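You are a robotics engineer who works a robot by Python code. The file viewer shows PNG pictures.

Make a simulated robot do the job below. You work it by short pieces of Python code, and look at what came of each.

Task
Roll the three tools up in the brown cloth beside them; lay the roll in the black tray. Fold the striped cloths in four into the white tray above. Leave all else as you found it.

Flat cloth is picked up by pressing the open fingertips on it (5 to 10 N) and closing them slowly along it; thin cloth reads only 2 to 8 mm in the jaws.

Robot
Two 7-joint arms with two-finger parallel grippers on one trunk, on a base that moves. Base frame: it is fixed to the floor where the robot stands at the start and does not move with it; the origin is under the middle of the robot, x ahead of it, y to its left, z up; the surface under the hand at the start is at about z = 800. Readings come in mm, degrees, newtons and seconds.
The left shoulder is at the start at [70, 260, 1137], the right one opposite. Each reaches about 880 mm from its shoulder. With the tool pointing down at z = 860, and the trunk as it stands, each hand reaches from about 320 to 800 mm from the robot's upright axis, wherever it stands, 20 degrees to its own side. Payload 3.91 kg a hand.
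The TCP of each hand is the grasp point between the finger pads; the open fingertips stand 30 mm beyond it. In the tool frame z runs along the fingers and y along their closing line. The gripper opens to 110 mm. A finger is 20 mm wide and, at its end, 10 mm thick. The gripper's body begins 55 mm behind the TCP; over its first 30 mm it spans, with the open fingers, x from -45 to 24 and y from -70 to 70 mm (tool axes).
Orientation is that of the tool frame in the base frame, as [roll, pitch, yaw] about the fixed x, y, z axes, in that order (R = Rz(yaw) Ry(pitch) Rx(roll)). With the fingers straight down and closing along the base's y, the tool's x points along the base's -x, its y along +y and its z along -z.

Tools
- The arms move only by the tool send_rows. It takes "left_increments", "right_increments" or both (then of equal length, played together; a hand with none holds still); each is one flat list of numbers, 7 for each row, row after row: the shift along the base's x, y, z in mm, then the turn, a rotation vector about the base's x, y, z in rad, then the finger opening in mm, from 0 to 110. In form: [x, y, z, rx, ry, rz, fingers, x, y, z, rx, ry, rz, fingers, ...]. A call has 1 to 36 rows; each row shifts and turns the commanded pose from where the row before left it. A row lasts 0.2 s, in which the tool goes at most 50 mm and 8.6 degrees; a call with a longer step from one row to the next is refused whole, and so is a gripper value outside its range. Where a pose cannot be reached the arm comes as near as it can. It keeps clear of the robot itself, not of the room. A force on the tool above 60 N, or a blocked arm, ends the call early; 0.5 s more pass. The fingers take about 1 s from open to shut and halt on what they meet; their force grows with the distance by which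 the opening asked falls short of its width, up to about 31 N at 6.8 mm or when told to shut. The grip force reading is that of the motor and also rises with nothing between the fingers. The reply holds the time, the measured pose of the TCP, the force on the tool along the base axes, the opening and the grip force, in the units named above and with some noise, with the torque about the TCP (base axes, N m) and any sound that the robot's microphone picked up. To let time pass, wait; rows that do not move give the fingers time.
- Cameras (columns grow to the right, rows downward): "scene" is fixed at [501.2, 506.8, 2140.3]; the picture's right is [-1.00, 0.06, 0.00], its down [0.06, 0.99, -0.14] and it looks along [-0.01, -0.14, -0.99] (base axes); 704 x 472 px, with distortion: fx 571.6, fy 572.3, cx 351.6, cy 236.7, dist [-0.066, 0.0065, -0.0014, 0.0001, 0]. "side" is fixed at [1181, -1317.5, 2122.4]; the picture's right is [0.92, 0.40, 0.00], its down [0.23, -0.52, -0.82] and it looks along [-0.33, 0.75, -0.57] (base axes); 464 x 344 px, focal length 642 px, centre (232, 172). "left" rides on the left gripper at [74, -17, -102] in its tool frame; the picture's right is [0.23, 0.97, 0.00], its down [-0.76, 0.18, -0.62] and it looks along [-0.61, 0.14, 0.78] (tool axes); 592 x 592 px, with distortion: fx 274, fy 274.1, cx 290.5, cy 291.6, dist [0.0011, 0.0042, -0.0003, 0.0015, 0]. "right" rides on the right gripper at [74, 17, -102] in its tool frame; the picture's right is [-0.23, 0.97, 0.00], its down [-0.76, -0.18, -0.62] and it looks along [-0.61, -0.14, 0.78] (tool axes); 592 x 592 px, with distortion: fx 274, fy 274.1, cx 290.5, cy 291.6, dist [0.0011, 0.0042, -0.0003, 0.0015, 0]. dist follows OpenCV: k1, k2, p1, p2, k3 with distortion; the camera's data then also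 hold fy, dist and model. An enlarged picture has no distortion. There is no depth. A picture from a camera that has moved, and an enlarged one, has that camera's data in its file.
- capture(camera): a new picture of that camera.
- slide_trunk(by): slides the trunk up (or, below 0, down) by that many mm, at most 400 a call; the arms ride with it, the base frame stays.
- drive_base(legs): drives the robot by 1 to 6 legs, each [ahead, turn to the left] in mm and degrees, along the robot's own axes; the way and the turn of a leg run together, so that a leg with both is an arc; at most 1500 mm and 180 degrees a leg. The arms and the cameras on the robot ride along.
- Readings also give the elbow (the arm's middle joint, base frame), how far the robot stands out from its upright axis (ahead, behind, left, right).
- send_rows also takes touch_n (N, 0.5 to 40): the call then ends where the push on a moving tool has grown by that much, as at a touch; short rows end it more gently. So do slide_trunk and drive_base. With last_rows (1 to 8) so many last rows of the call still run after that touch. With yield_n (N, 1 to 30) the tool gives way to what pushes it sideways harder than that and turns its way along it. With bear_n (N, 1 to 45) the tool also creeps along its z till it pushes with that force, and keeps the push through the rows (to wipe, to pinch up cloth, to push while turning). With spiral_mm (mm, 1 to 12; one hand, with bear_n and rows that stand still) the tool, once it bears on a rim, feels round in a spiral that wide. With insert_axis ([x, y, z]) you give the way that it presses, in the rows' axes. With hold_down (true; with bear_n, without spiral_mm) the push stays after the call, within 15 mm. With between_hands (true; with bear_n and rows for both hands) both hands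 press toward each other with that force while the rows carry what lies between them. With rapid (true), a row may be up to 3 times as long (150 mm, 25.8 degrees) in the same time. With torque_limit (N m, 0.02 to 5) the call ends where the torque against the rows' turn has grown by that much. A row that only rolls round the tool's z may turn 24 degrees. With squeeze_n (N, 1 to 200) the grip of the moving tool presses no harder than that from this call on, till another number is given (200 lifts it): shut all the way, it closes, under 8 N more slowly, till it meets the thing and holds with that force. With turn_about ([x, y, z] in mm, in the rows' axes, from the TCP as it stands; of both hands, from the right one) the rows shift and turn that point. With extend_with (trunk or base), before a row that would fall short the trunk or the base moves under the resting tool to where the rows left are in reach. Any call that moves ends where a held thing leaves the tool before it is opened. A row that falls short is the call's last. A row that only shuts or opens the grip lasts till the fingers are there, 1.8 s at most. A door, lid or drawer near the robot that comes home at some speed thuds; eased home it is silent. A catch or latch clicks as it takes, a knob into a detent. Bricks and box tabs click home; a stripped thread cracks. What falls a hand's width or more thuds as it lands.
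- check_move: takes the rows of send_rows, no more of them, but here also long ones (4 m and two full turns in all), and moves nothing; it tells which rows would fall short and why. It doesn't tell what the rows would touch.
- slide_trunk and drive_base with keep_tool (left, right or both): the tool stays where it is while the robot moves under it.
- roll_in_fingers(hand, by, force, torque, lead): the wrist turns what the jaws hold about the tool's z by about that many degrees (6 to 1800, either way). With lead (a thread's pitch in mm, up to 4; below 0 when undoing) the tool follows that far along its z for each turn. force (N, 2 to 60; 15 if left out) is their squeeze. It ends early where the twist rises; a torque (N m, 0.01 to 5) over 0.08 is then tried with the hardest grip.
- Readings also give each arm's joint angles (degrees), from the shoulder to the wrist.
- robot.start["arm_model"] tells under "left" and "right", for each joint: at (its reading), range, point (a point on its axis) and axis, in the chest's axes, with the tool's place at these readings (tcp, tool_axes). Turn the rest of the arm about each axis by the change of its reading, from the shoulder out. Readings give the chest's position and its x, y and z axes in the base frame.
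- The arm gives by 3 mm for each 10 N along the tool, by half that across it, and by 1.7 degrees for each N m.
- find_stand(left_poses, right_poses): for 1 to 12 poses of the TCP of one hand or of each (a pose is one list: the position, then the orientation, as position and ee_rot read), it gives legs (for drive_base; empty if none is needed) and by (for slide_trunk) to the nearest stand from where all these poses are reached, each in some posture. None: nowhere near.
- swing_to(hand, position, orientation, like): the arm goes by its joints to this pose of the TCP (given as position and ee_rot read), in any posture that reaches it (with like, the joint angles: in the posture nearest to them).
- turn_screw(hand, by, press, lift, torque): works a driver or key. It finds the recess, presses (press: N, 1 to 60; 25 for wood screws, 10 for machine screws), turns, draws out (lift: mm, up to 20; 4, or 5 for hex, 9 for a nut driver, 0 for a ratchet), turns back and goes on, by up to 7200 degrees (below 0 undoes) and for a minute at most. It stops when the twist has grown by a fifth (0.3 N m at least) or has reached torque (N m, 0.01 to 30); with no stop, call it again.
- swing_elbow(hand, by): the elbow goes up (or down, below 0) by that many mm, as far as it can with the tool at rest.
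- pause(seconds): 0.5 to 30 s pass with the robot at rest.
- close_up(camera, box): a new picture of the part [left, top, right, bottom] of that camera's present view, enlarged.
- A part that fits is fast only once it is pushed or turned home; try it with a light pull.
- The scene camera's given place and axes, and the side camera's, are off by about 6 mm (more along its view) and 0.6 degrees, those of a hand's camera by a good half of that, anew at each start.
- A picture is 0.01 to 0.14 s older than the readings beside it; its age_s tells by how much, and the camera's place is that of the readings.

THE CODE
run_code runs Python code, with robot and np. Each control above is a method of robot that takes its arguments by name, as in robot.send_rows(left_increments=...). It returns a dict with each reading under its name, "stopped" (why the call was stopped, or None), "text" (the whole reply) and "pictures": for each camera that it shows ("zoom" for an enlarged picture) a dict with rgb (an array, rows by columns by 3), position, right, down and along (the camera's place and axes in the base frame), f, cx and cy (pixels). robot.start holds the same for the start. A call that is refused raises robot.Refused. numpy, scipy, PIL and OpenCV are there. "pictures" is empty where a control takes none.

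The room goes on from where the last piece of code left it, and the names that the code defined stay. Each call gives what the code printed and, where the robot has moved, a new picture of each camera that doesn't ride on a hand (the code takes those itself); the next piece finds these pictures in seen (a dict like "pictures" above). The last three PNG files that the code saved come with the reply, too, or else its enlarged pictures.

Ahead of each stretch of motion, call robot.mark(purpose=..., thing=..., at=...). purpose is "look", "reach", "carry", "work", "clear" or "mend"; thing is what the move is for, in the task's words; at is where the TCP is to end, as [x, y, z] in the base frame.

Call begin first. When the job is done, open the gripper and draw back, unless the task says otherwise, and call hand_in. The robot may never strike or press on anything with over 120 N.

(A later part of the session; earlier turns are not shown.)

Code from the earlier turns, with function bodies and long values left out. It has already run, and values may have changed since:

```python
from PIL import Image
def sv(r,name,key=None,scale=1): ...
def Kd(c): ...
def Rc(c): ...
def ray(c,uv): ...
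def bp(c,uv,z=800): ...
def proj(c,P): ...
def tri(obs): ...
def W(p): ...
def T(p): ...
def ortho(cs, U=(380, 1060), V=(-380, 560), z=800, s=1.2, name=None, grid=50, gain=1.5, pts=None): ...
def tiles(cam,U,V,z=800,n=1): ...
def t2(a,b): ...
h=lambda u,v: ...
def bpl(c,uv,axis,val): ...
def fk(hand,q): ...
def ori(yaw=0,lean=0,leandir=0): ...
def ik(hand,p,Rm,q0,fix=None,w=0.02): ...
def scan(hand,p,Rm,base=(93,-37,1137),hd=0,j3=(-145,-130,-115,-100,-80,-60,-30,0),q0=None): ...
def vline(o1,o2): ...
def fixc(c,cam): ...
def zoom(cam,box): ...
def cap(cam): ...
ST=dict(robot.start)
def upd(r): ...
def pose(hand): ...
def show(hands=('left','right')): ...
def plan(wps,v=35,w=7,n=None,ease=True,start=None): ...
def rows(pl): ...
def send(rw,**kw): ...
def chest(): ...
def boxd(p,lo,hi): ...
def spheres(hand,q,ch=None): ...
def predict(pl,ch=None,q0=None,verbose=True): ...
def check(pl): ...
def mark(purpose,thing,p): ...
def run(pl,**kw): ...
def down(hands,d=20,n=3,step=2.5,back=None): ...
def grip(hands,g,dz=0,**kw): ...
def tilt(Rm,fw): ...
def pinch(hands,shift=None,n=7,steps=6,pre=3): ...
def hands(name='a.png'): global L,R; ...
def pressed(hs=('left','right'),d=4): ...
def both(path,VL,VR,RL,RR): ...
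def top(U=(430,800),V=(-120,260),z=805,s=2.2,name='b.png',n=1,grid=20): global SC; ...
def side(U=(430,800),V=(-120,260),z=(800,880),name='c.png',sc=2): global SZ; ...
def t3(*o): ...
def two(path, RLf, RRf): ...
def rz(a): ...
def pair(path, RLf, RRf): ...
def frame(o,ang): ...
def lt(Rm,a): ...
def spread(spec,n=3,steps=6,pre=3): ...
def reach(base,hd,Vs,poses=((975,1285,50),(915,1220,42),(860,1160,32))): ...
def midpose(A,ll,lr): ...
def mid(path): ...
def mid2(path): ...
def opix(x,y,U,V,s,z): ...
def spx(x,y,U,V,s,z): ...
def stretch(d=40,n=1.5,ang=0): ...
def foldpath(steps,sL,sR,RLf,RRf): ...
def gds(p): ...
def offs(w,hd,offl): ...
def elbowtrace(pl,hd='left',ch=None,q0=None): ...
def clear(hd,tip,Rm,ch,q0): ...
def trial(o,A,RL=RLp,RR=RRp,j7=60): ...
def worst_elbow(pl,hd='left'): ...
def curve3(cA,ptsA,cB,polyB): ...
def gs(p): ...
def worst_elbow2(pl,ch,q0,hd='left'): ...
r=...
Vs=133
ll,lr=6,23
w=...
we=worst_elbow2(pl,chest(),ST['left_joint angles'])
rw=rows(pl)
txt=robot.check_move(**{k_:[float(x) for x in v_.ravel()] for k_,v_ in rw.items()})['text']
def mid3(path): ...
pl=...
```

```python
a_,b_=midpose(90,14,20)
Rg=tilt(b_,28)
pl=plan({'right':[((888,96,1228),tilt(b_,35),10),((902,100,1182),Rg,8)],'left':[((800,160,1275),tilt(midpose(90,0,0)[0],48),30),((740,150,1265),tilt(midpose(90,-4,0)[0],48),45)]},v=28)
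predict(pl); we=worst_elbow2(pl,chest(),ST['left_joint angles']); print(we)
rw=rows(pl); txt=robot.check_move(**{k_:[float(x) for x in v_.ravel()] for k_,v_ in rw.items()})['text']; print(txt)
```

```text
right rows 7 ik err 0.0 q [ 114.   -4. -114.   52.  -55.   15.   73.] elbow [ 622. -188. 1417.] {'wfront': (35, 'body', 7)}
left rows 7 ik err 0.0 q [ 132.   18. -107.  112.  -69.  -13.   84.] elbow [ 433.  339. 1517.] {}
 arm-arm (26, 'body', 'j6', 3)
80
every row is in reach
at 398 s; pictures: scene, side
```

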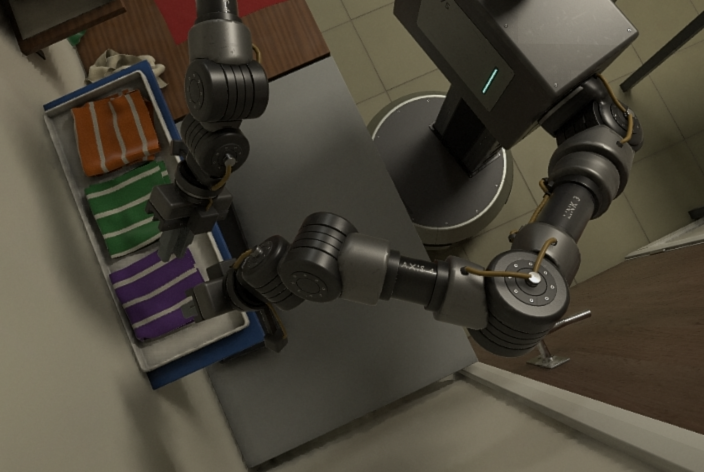

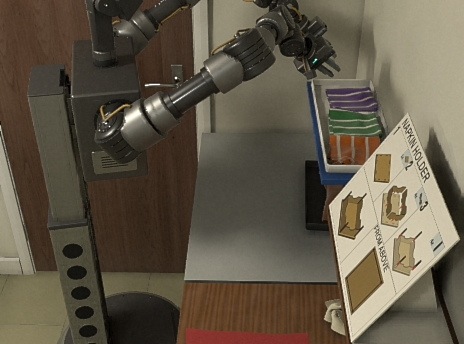

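```python
pl=plan({'right':[((888,94,1228),tilt(b_,35),10),((902,100,1182),Rg,8)],'left':[((815,182,1278),tilt(midpose(90,4,0)[0],48),30),((770,182,1275),tilt(midpose(90,2,0)[0],48),45)]},v=28)
predict(pl); we=worst_elbow2(pl,chest(),ST['left_joint angles']); print(we)
rw=rows(pl); txt=robot.check_move(**{k_:[float(x) for x in v_.ravel()] for k_,v_ in rw.items()})['text']; print(txt)
if 'every row is in reach' in txt and we>25:
    mark('work','purple striped cloth',(884,102,1166)); run(pl)
    r=down(['right'],d=24,n=2.5,step=2); show(['right'])
    if r['stopped'] and pose('right')[0][2]<1172:
        s=W([-18/6,3/6,0])
        r=send({'right_increments':[[0,0,0,0,0,0,8]]*1+[list(s)+[0,0,0,8]]*6},bear_n=2.5); show()
hands('h.png'); side((800,1005),(0,230),(1150,1220),'s.png'); top((790,1010),(-30,250),1167,3,'b.png')
```

```text
right rows 6 ik err 0.0 q [ 114.   -4. -114.   52.  -54.   15.   73.] elbow [ 622. -188. 1417.] {'wfront': (35, 'body', 6)}
left rows 6 ik err 0.0 q [ 129.   26. -106.  106.  -61.  -10.   69.] elbow [ 422.  387. 1493.] {'frame': (52, 'elbow', 6)}
 arm-arm (45, 'body', 'body', 0)
46
every row is in reach
STOP: stopped in row 10 (right hand): the force on the tool changed by as much as was asked; the commanded pose now lies on the row's line, as far along as the tool got
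right tip [ 902.3  100.3 1167.5] z [ 0.44  0.34 -0.83] x [ 0.16 -0.94 -0.3 ] gap 8.8 grip 0.1 F [0.7 1.5 1.1] elbow [ 627. -190. 1407.] q [ 112.   -3. -112.   52.  -55.   13.   72.]
stopped stopped in row 10 (right hand): the force on the tool changed by as much as was asked; the commanded pose now lies on the row's line, as far along as the tool got t 402.9
left tip [ 768.8  181.5 1275.5] z [ 0.74 -0.03 -0.67] x [ 0.02  1.   -0.02] gap 45.6 grip 0.1 F [-0.2 -0.1  0.1] elbow [ 422.  387. 1494.] q [ 129.   26. -106.  106.  -62.  -10.   69.]
right tip [ 886.1  104.1 1166.4] z [ 0.44  0.34 -0.83] x [ 0.16 -0.94 -0.3 ] gap 8.2 grip 0.1 F [2.1 1.6 7.2] elbow [ 628. -197. 1410.] q [ 112.   -2. -110.   57.  -56.    9.   74.]
stopped None t 404.7
at 405 s; pictures: scene, side, h.png, s.png, b.png
```

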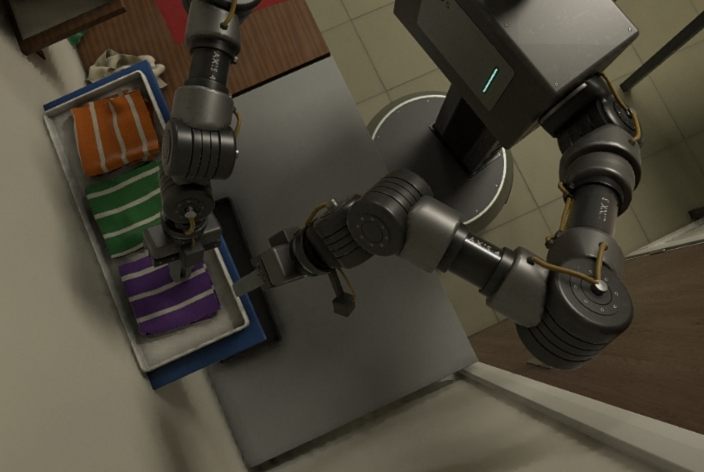

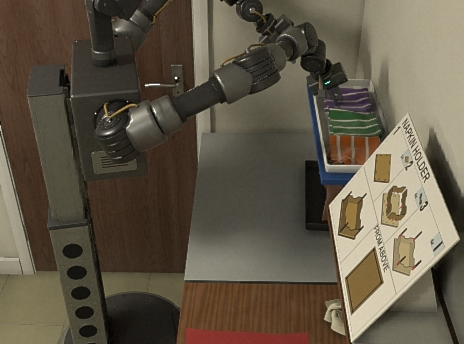

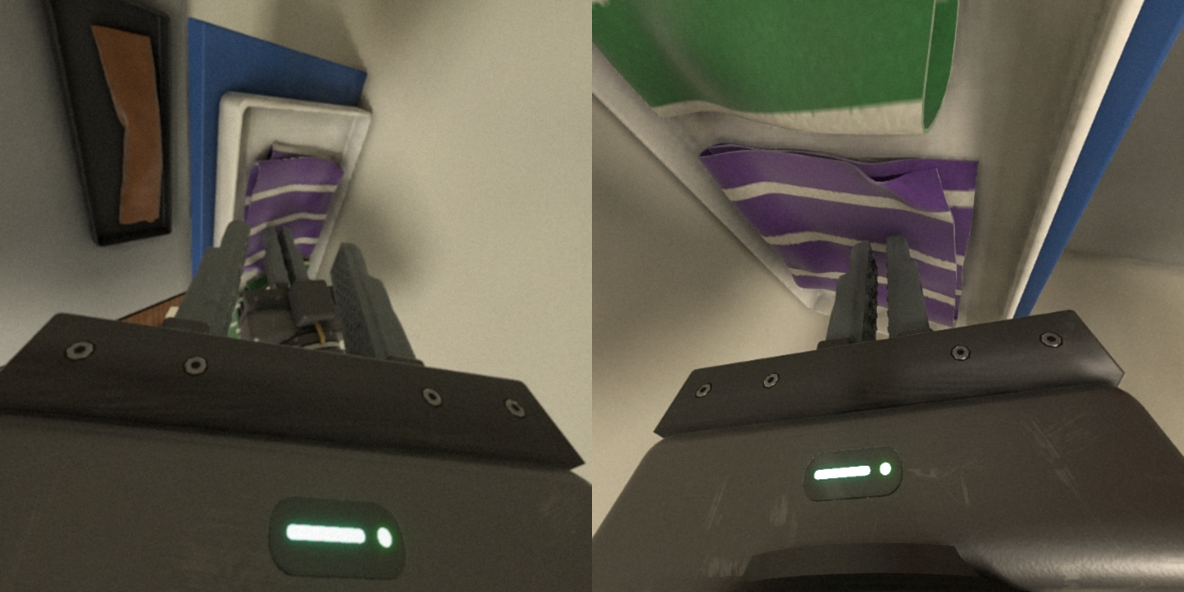

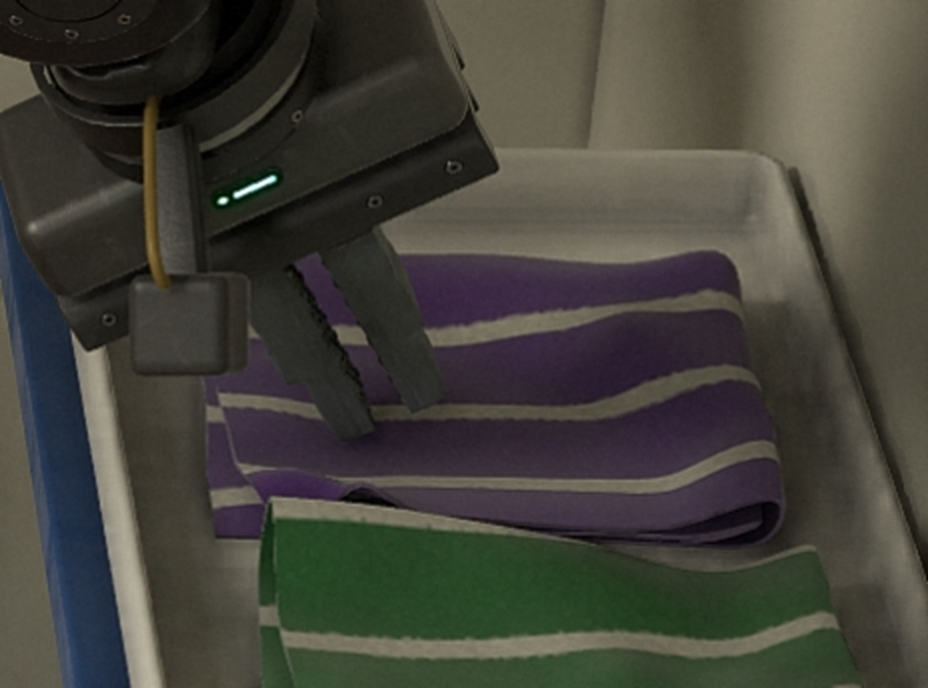

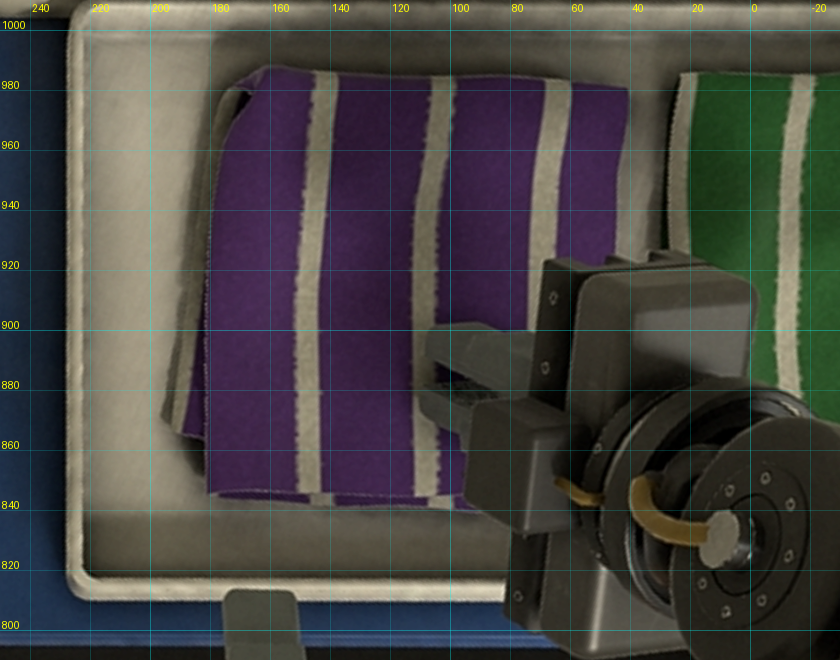

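```python
pL,RLc=pose('left')
pl=plan({'right':[((878,98,1200),Rg,14),((820,40,1255),tilt(b_,38),40),((700,-110,1230),tilt(midpose(90,0,10)[1],36),70)],
         'left':[((758,172,1275),RLc,50),((730,140,1270),tilt(midpose(90,0,0)[0],44),60),((675,85,1245),tilt(midpose(90,0,0)[0],36),70)]},v=32,start={'right':pressed(('right',),3)['right'],'left':(pL,RLc,45)})
predict(pl); we=worst_elbow2(pl,chest(),ST['left_joint angles']); print(we)
rw=rows(pl); txt=robot.check_move(**{k_:[float(x) for x in v_.ravel()] for k_,v_ in rw.items()})['text']; print(txt)
if 'every row is in reach' in txt and we>25:
    mark('clear','striped cloths',(700,-110,1230)); run(pl); show()
hands('h.png'); side((800,1005),(-270,230),(1150,1200),'s.png'); top((790,1010),(-300,260),1167,2.2,'b.png',n=2)
```

```text
right rows 12 ik err 0.0 q [ 135.   24. -104.  130.  -75.   -2.  115.] elbow [ 571. -384. 1526.] {'wfront': (33, 'body', 1), 'shelf': (56, 'body', 1)}
left rows 12 ik err 0.0 q [ 134.   13. -102.  116.  -70.    1.   92.] elbow [ 434.  305. 1533.] {'frame': (54, 'elbow', 1)}
 arm-arm (50, 'body', 'j6', 2)
48
every row is in reach
left tip [ 675.    84.6 1244.6] z [ 0.59  0.   -0.81] x [-0.  1.  0.] gap 69.6 grip 0.1 F [-0.2 -0.1  0.5] elbow [ 438.  306. 1530.] q [ 133.   13. -101.  116.  -72.    1.   93.]
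right tip [ 698.7 -110.8 1229.4] z [ 0.58  0.17 -0.8 ] x [ 0.1  -0.99 -0.14] gap 70.8 grip 0.1 F [1.  1.7 0.1] elbow [ 555. -380. 1544.] q [ 139.   23. -110.  130.  -69.   -1.  116.]
stopped None t 408.0
at 408 s; pictures: scene, side, h.png, s.png, b.png
```

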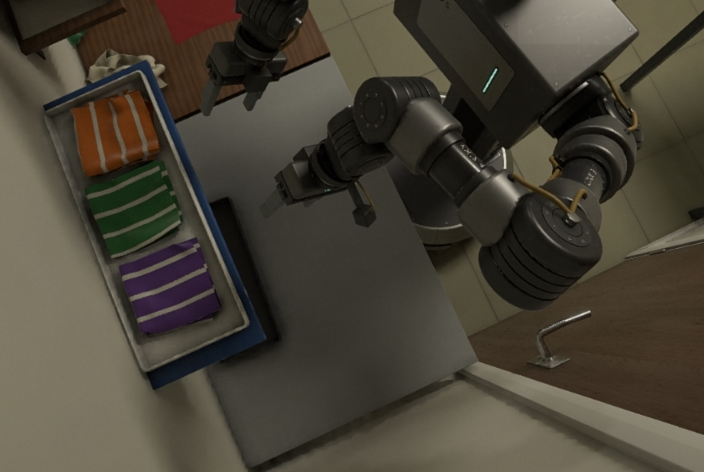

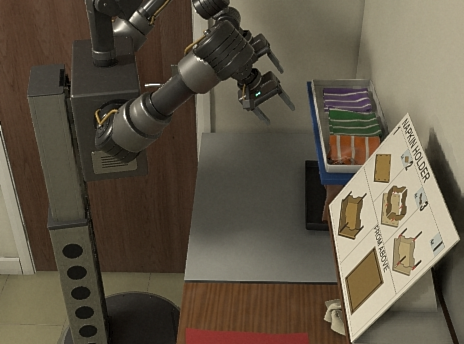

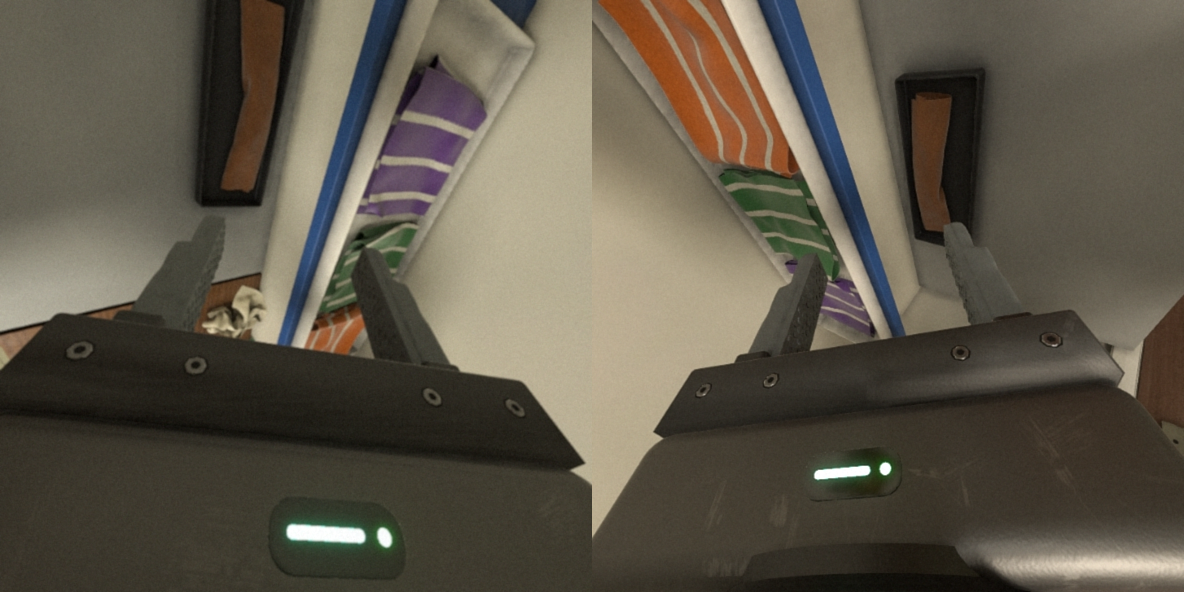

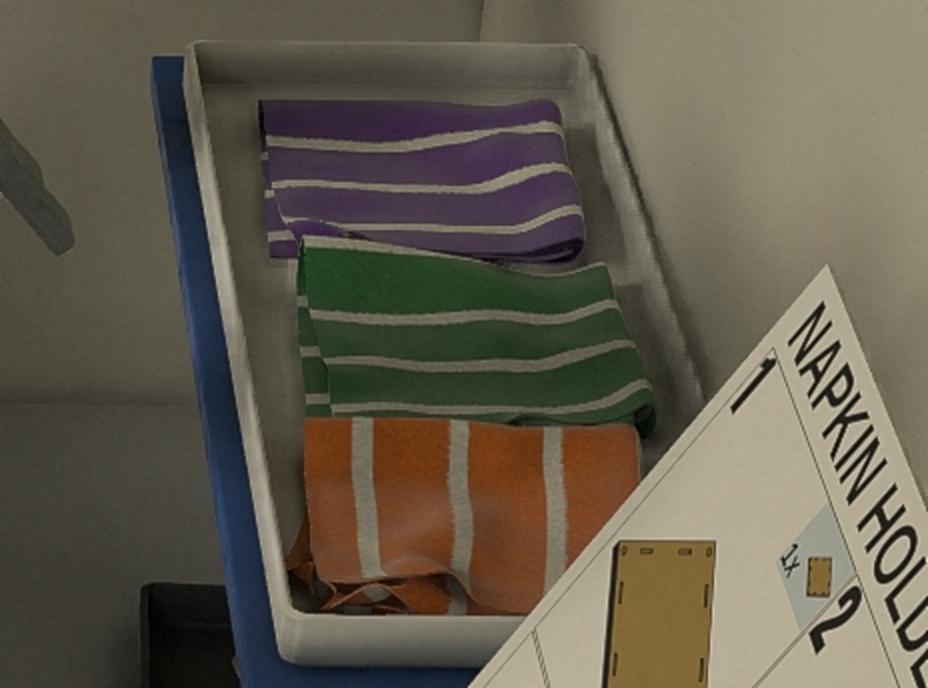

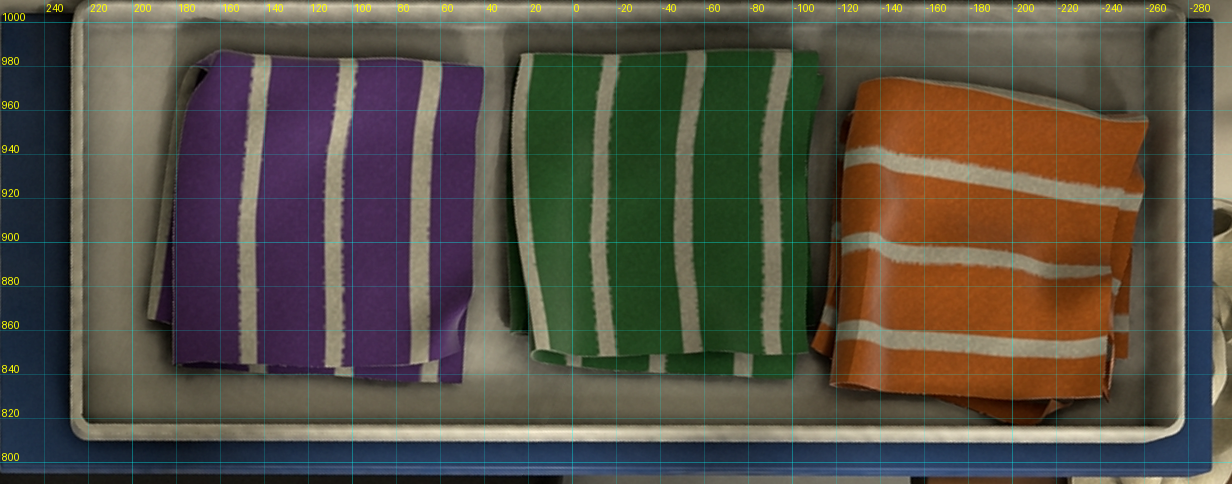

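```python
zr=zoom('right',[270,50,430,250]); zl=zoom('left',[160,0,330,215])
Image.fromarray(np.clip(np.hstack([zl['rgb'],zr['rgb']])*1.7,0,255).astype(np.uint8)).save('a.png')
s0=robot.start['pictures']['scene']['rgb']; s1=cap('scene')['rgb']
Image.fromarray(np.clip(np.vstack([s0,s1])*1.4,0,255).astype(np.uint8)).save('b.png')
d0=robot.start['pictures']['side']['rgb']; d1=cap('side')['rgb']
Image.fromarray(np.clip(np.hstack([d0,d1])*1.3,0,255).astype(np.uint8)).resize((1392,516),Image.LANCZOS).save('c.png')
```

```text
at 408 s; pictures: a.png, b.png, c.png
```

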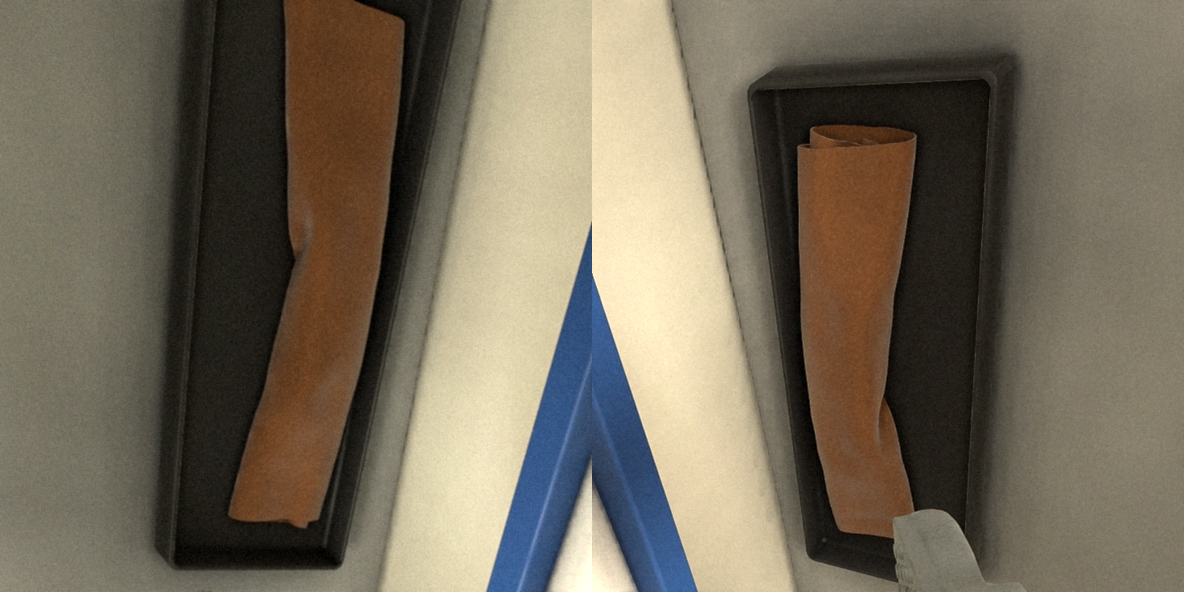

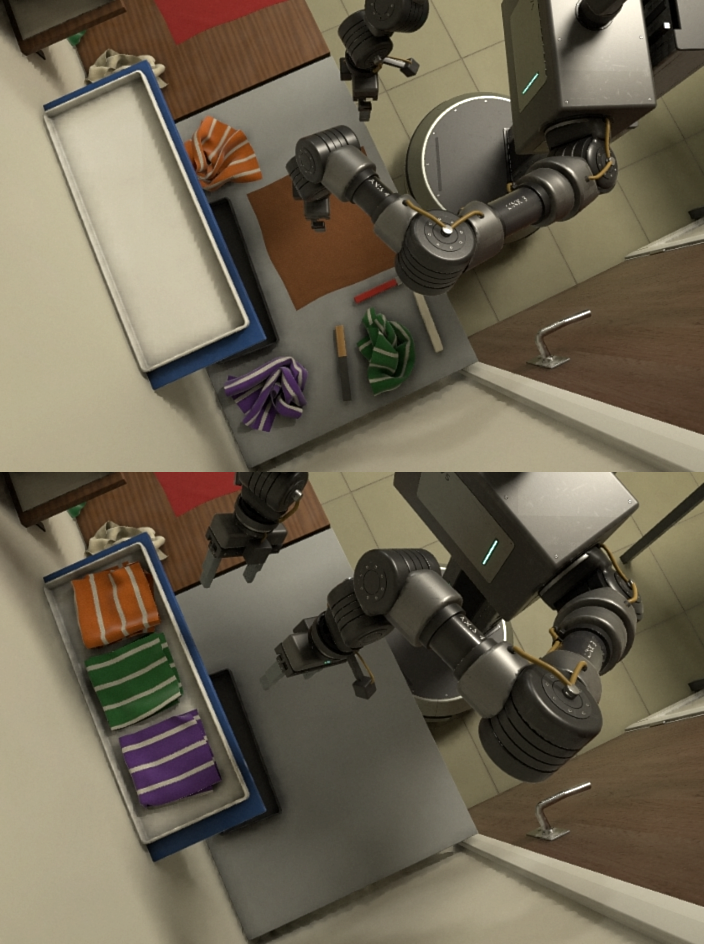

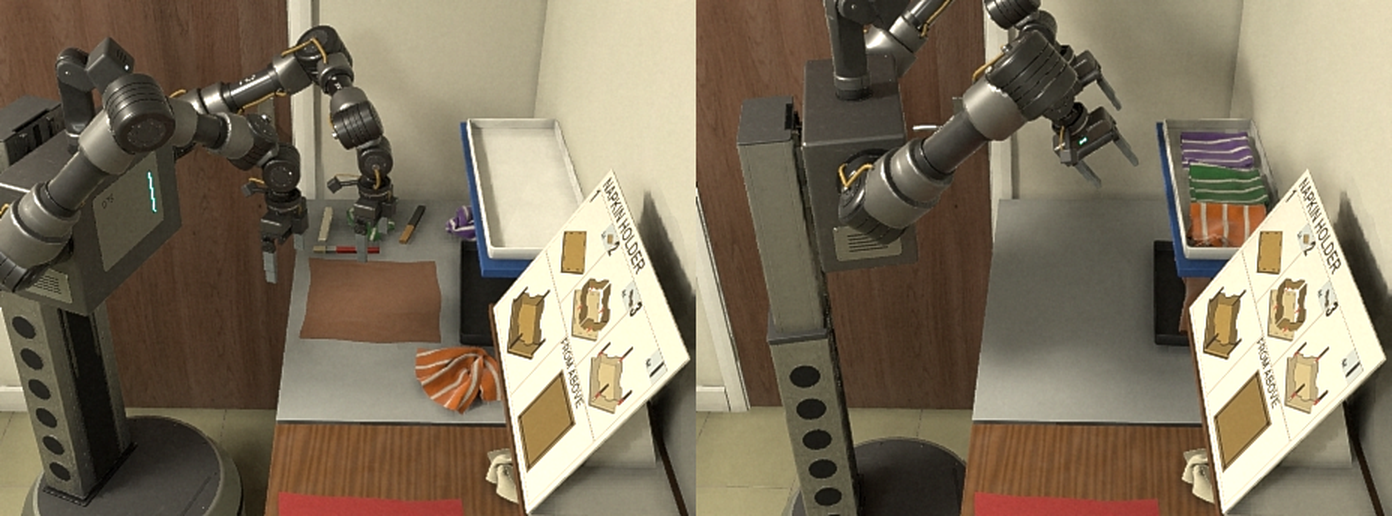

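Request:
hand_in()

```text
Handed in.
```

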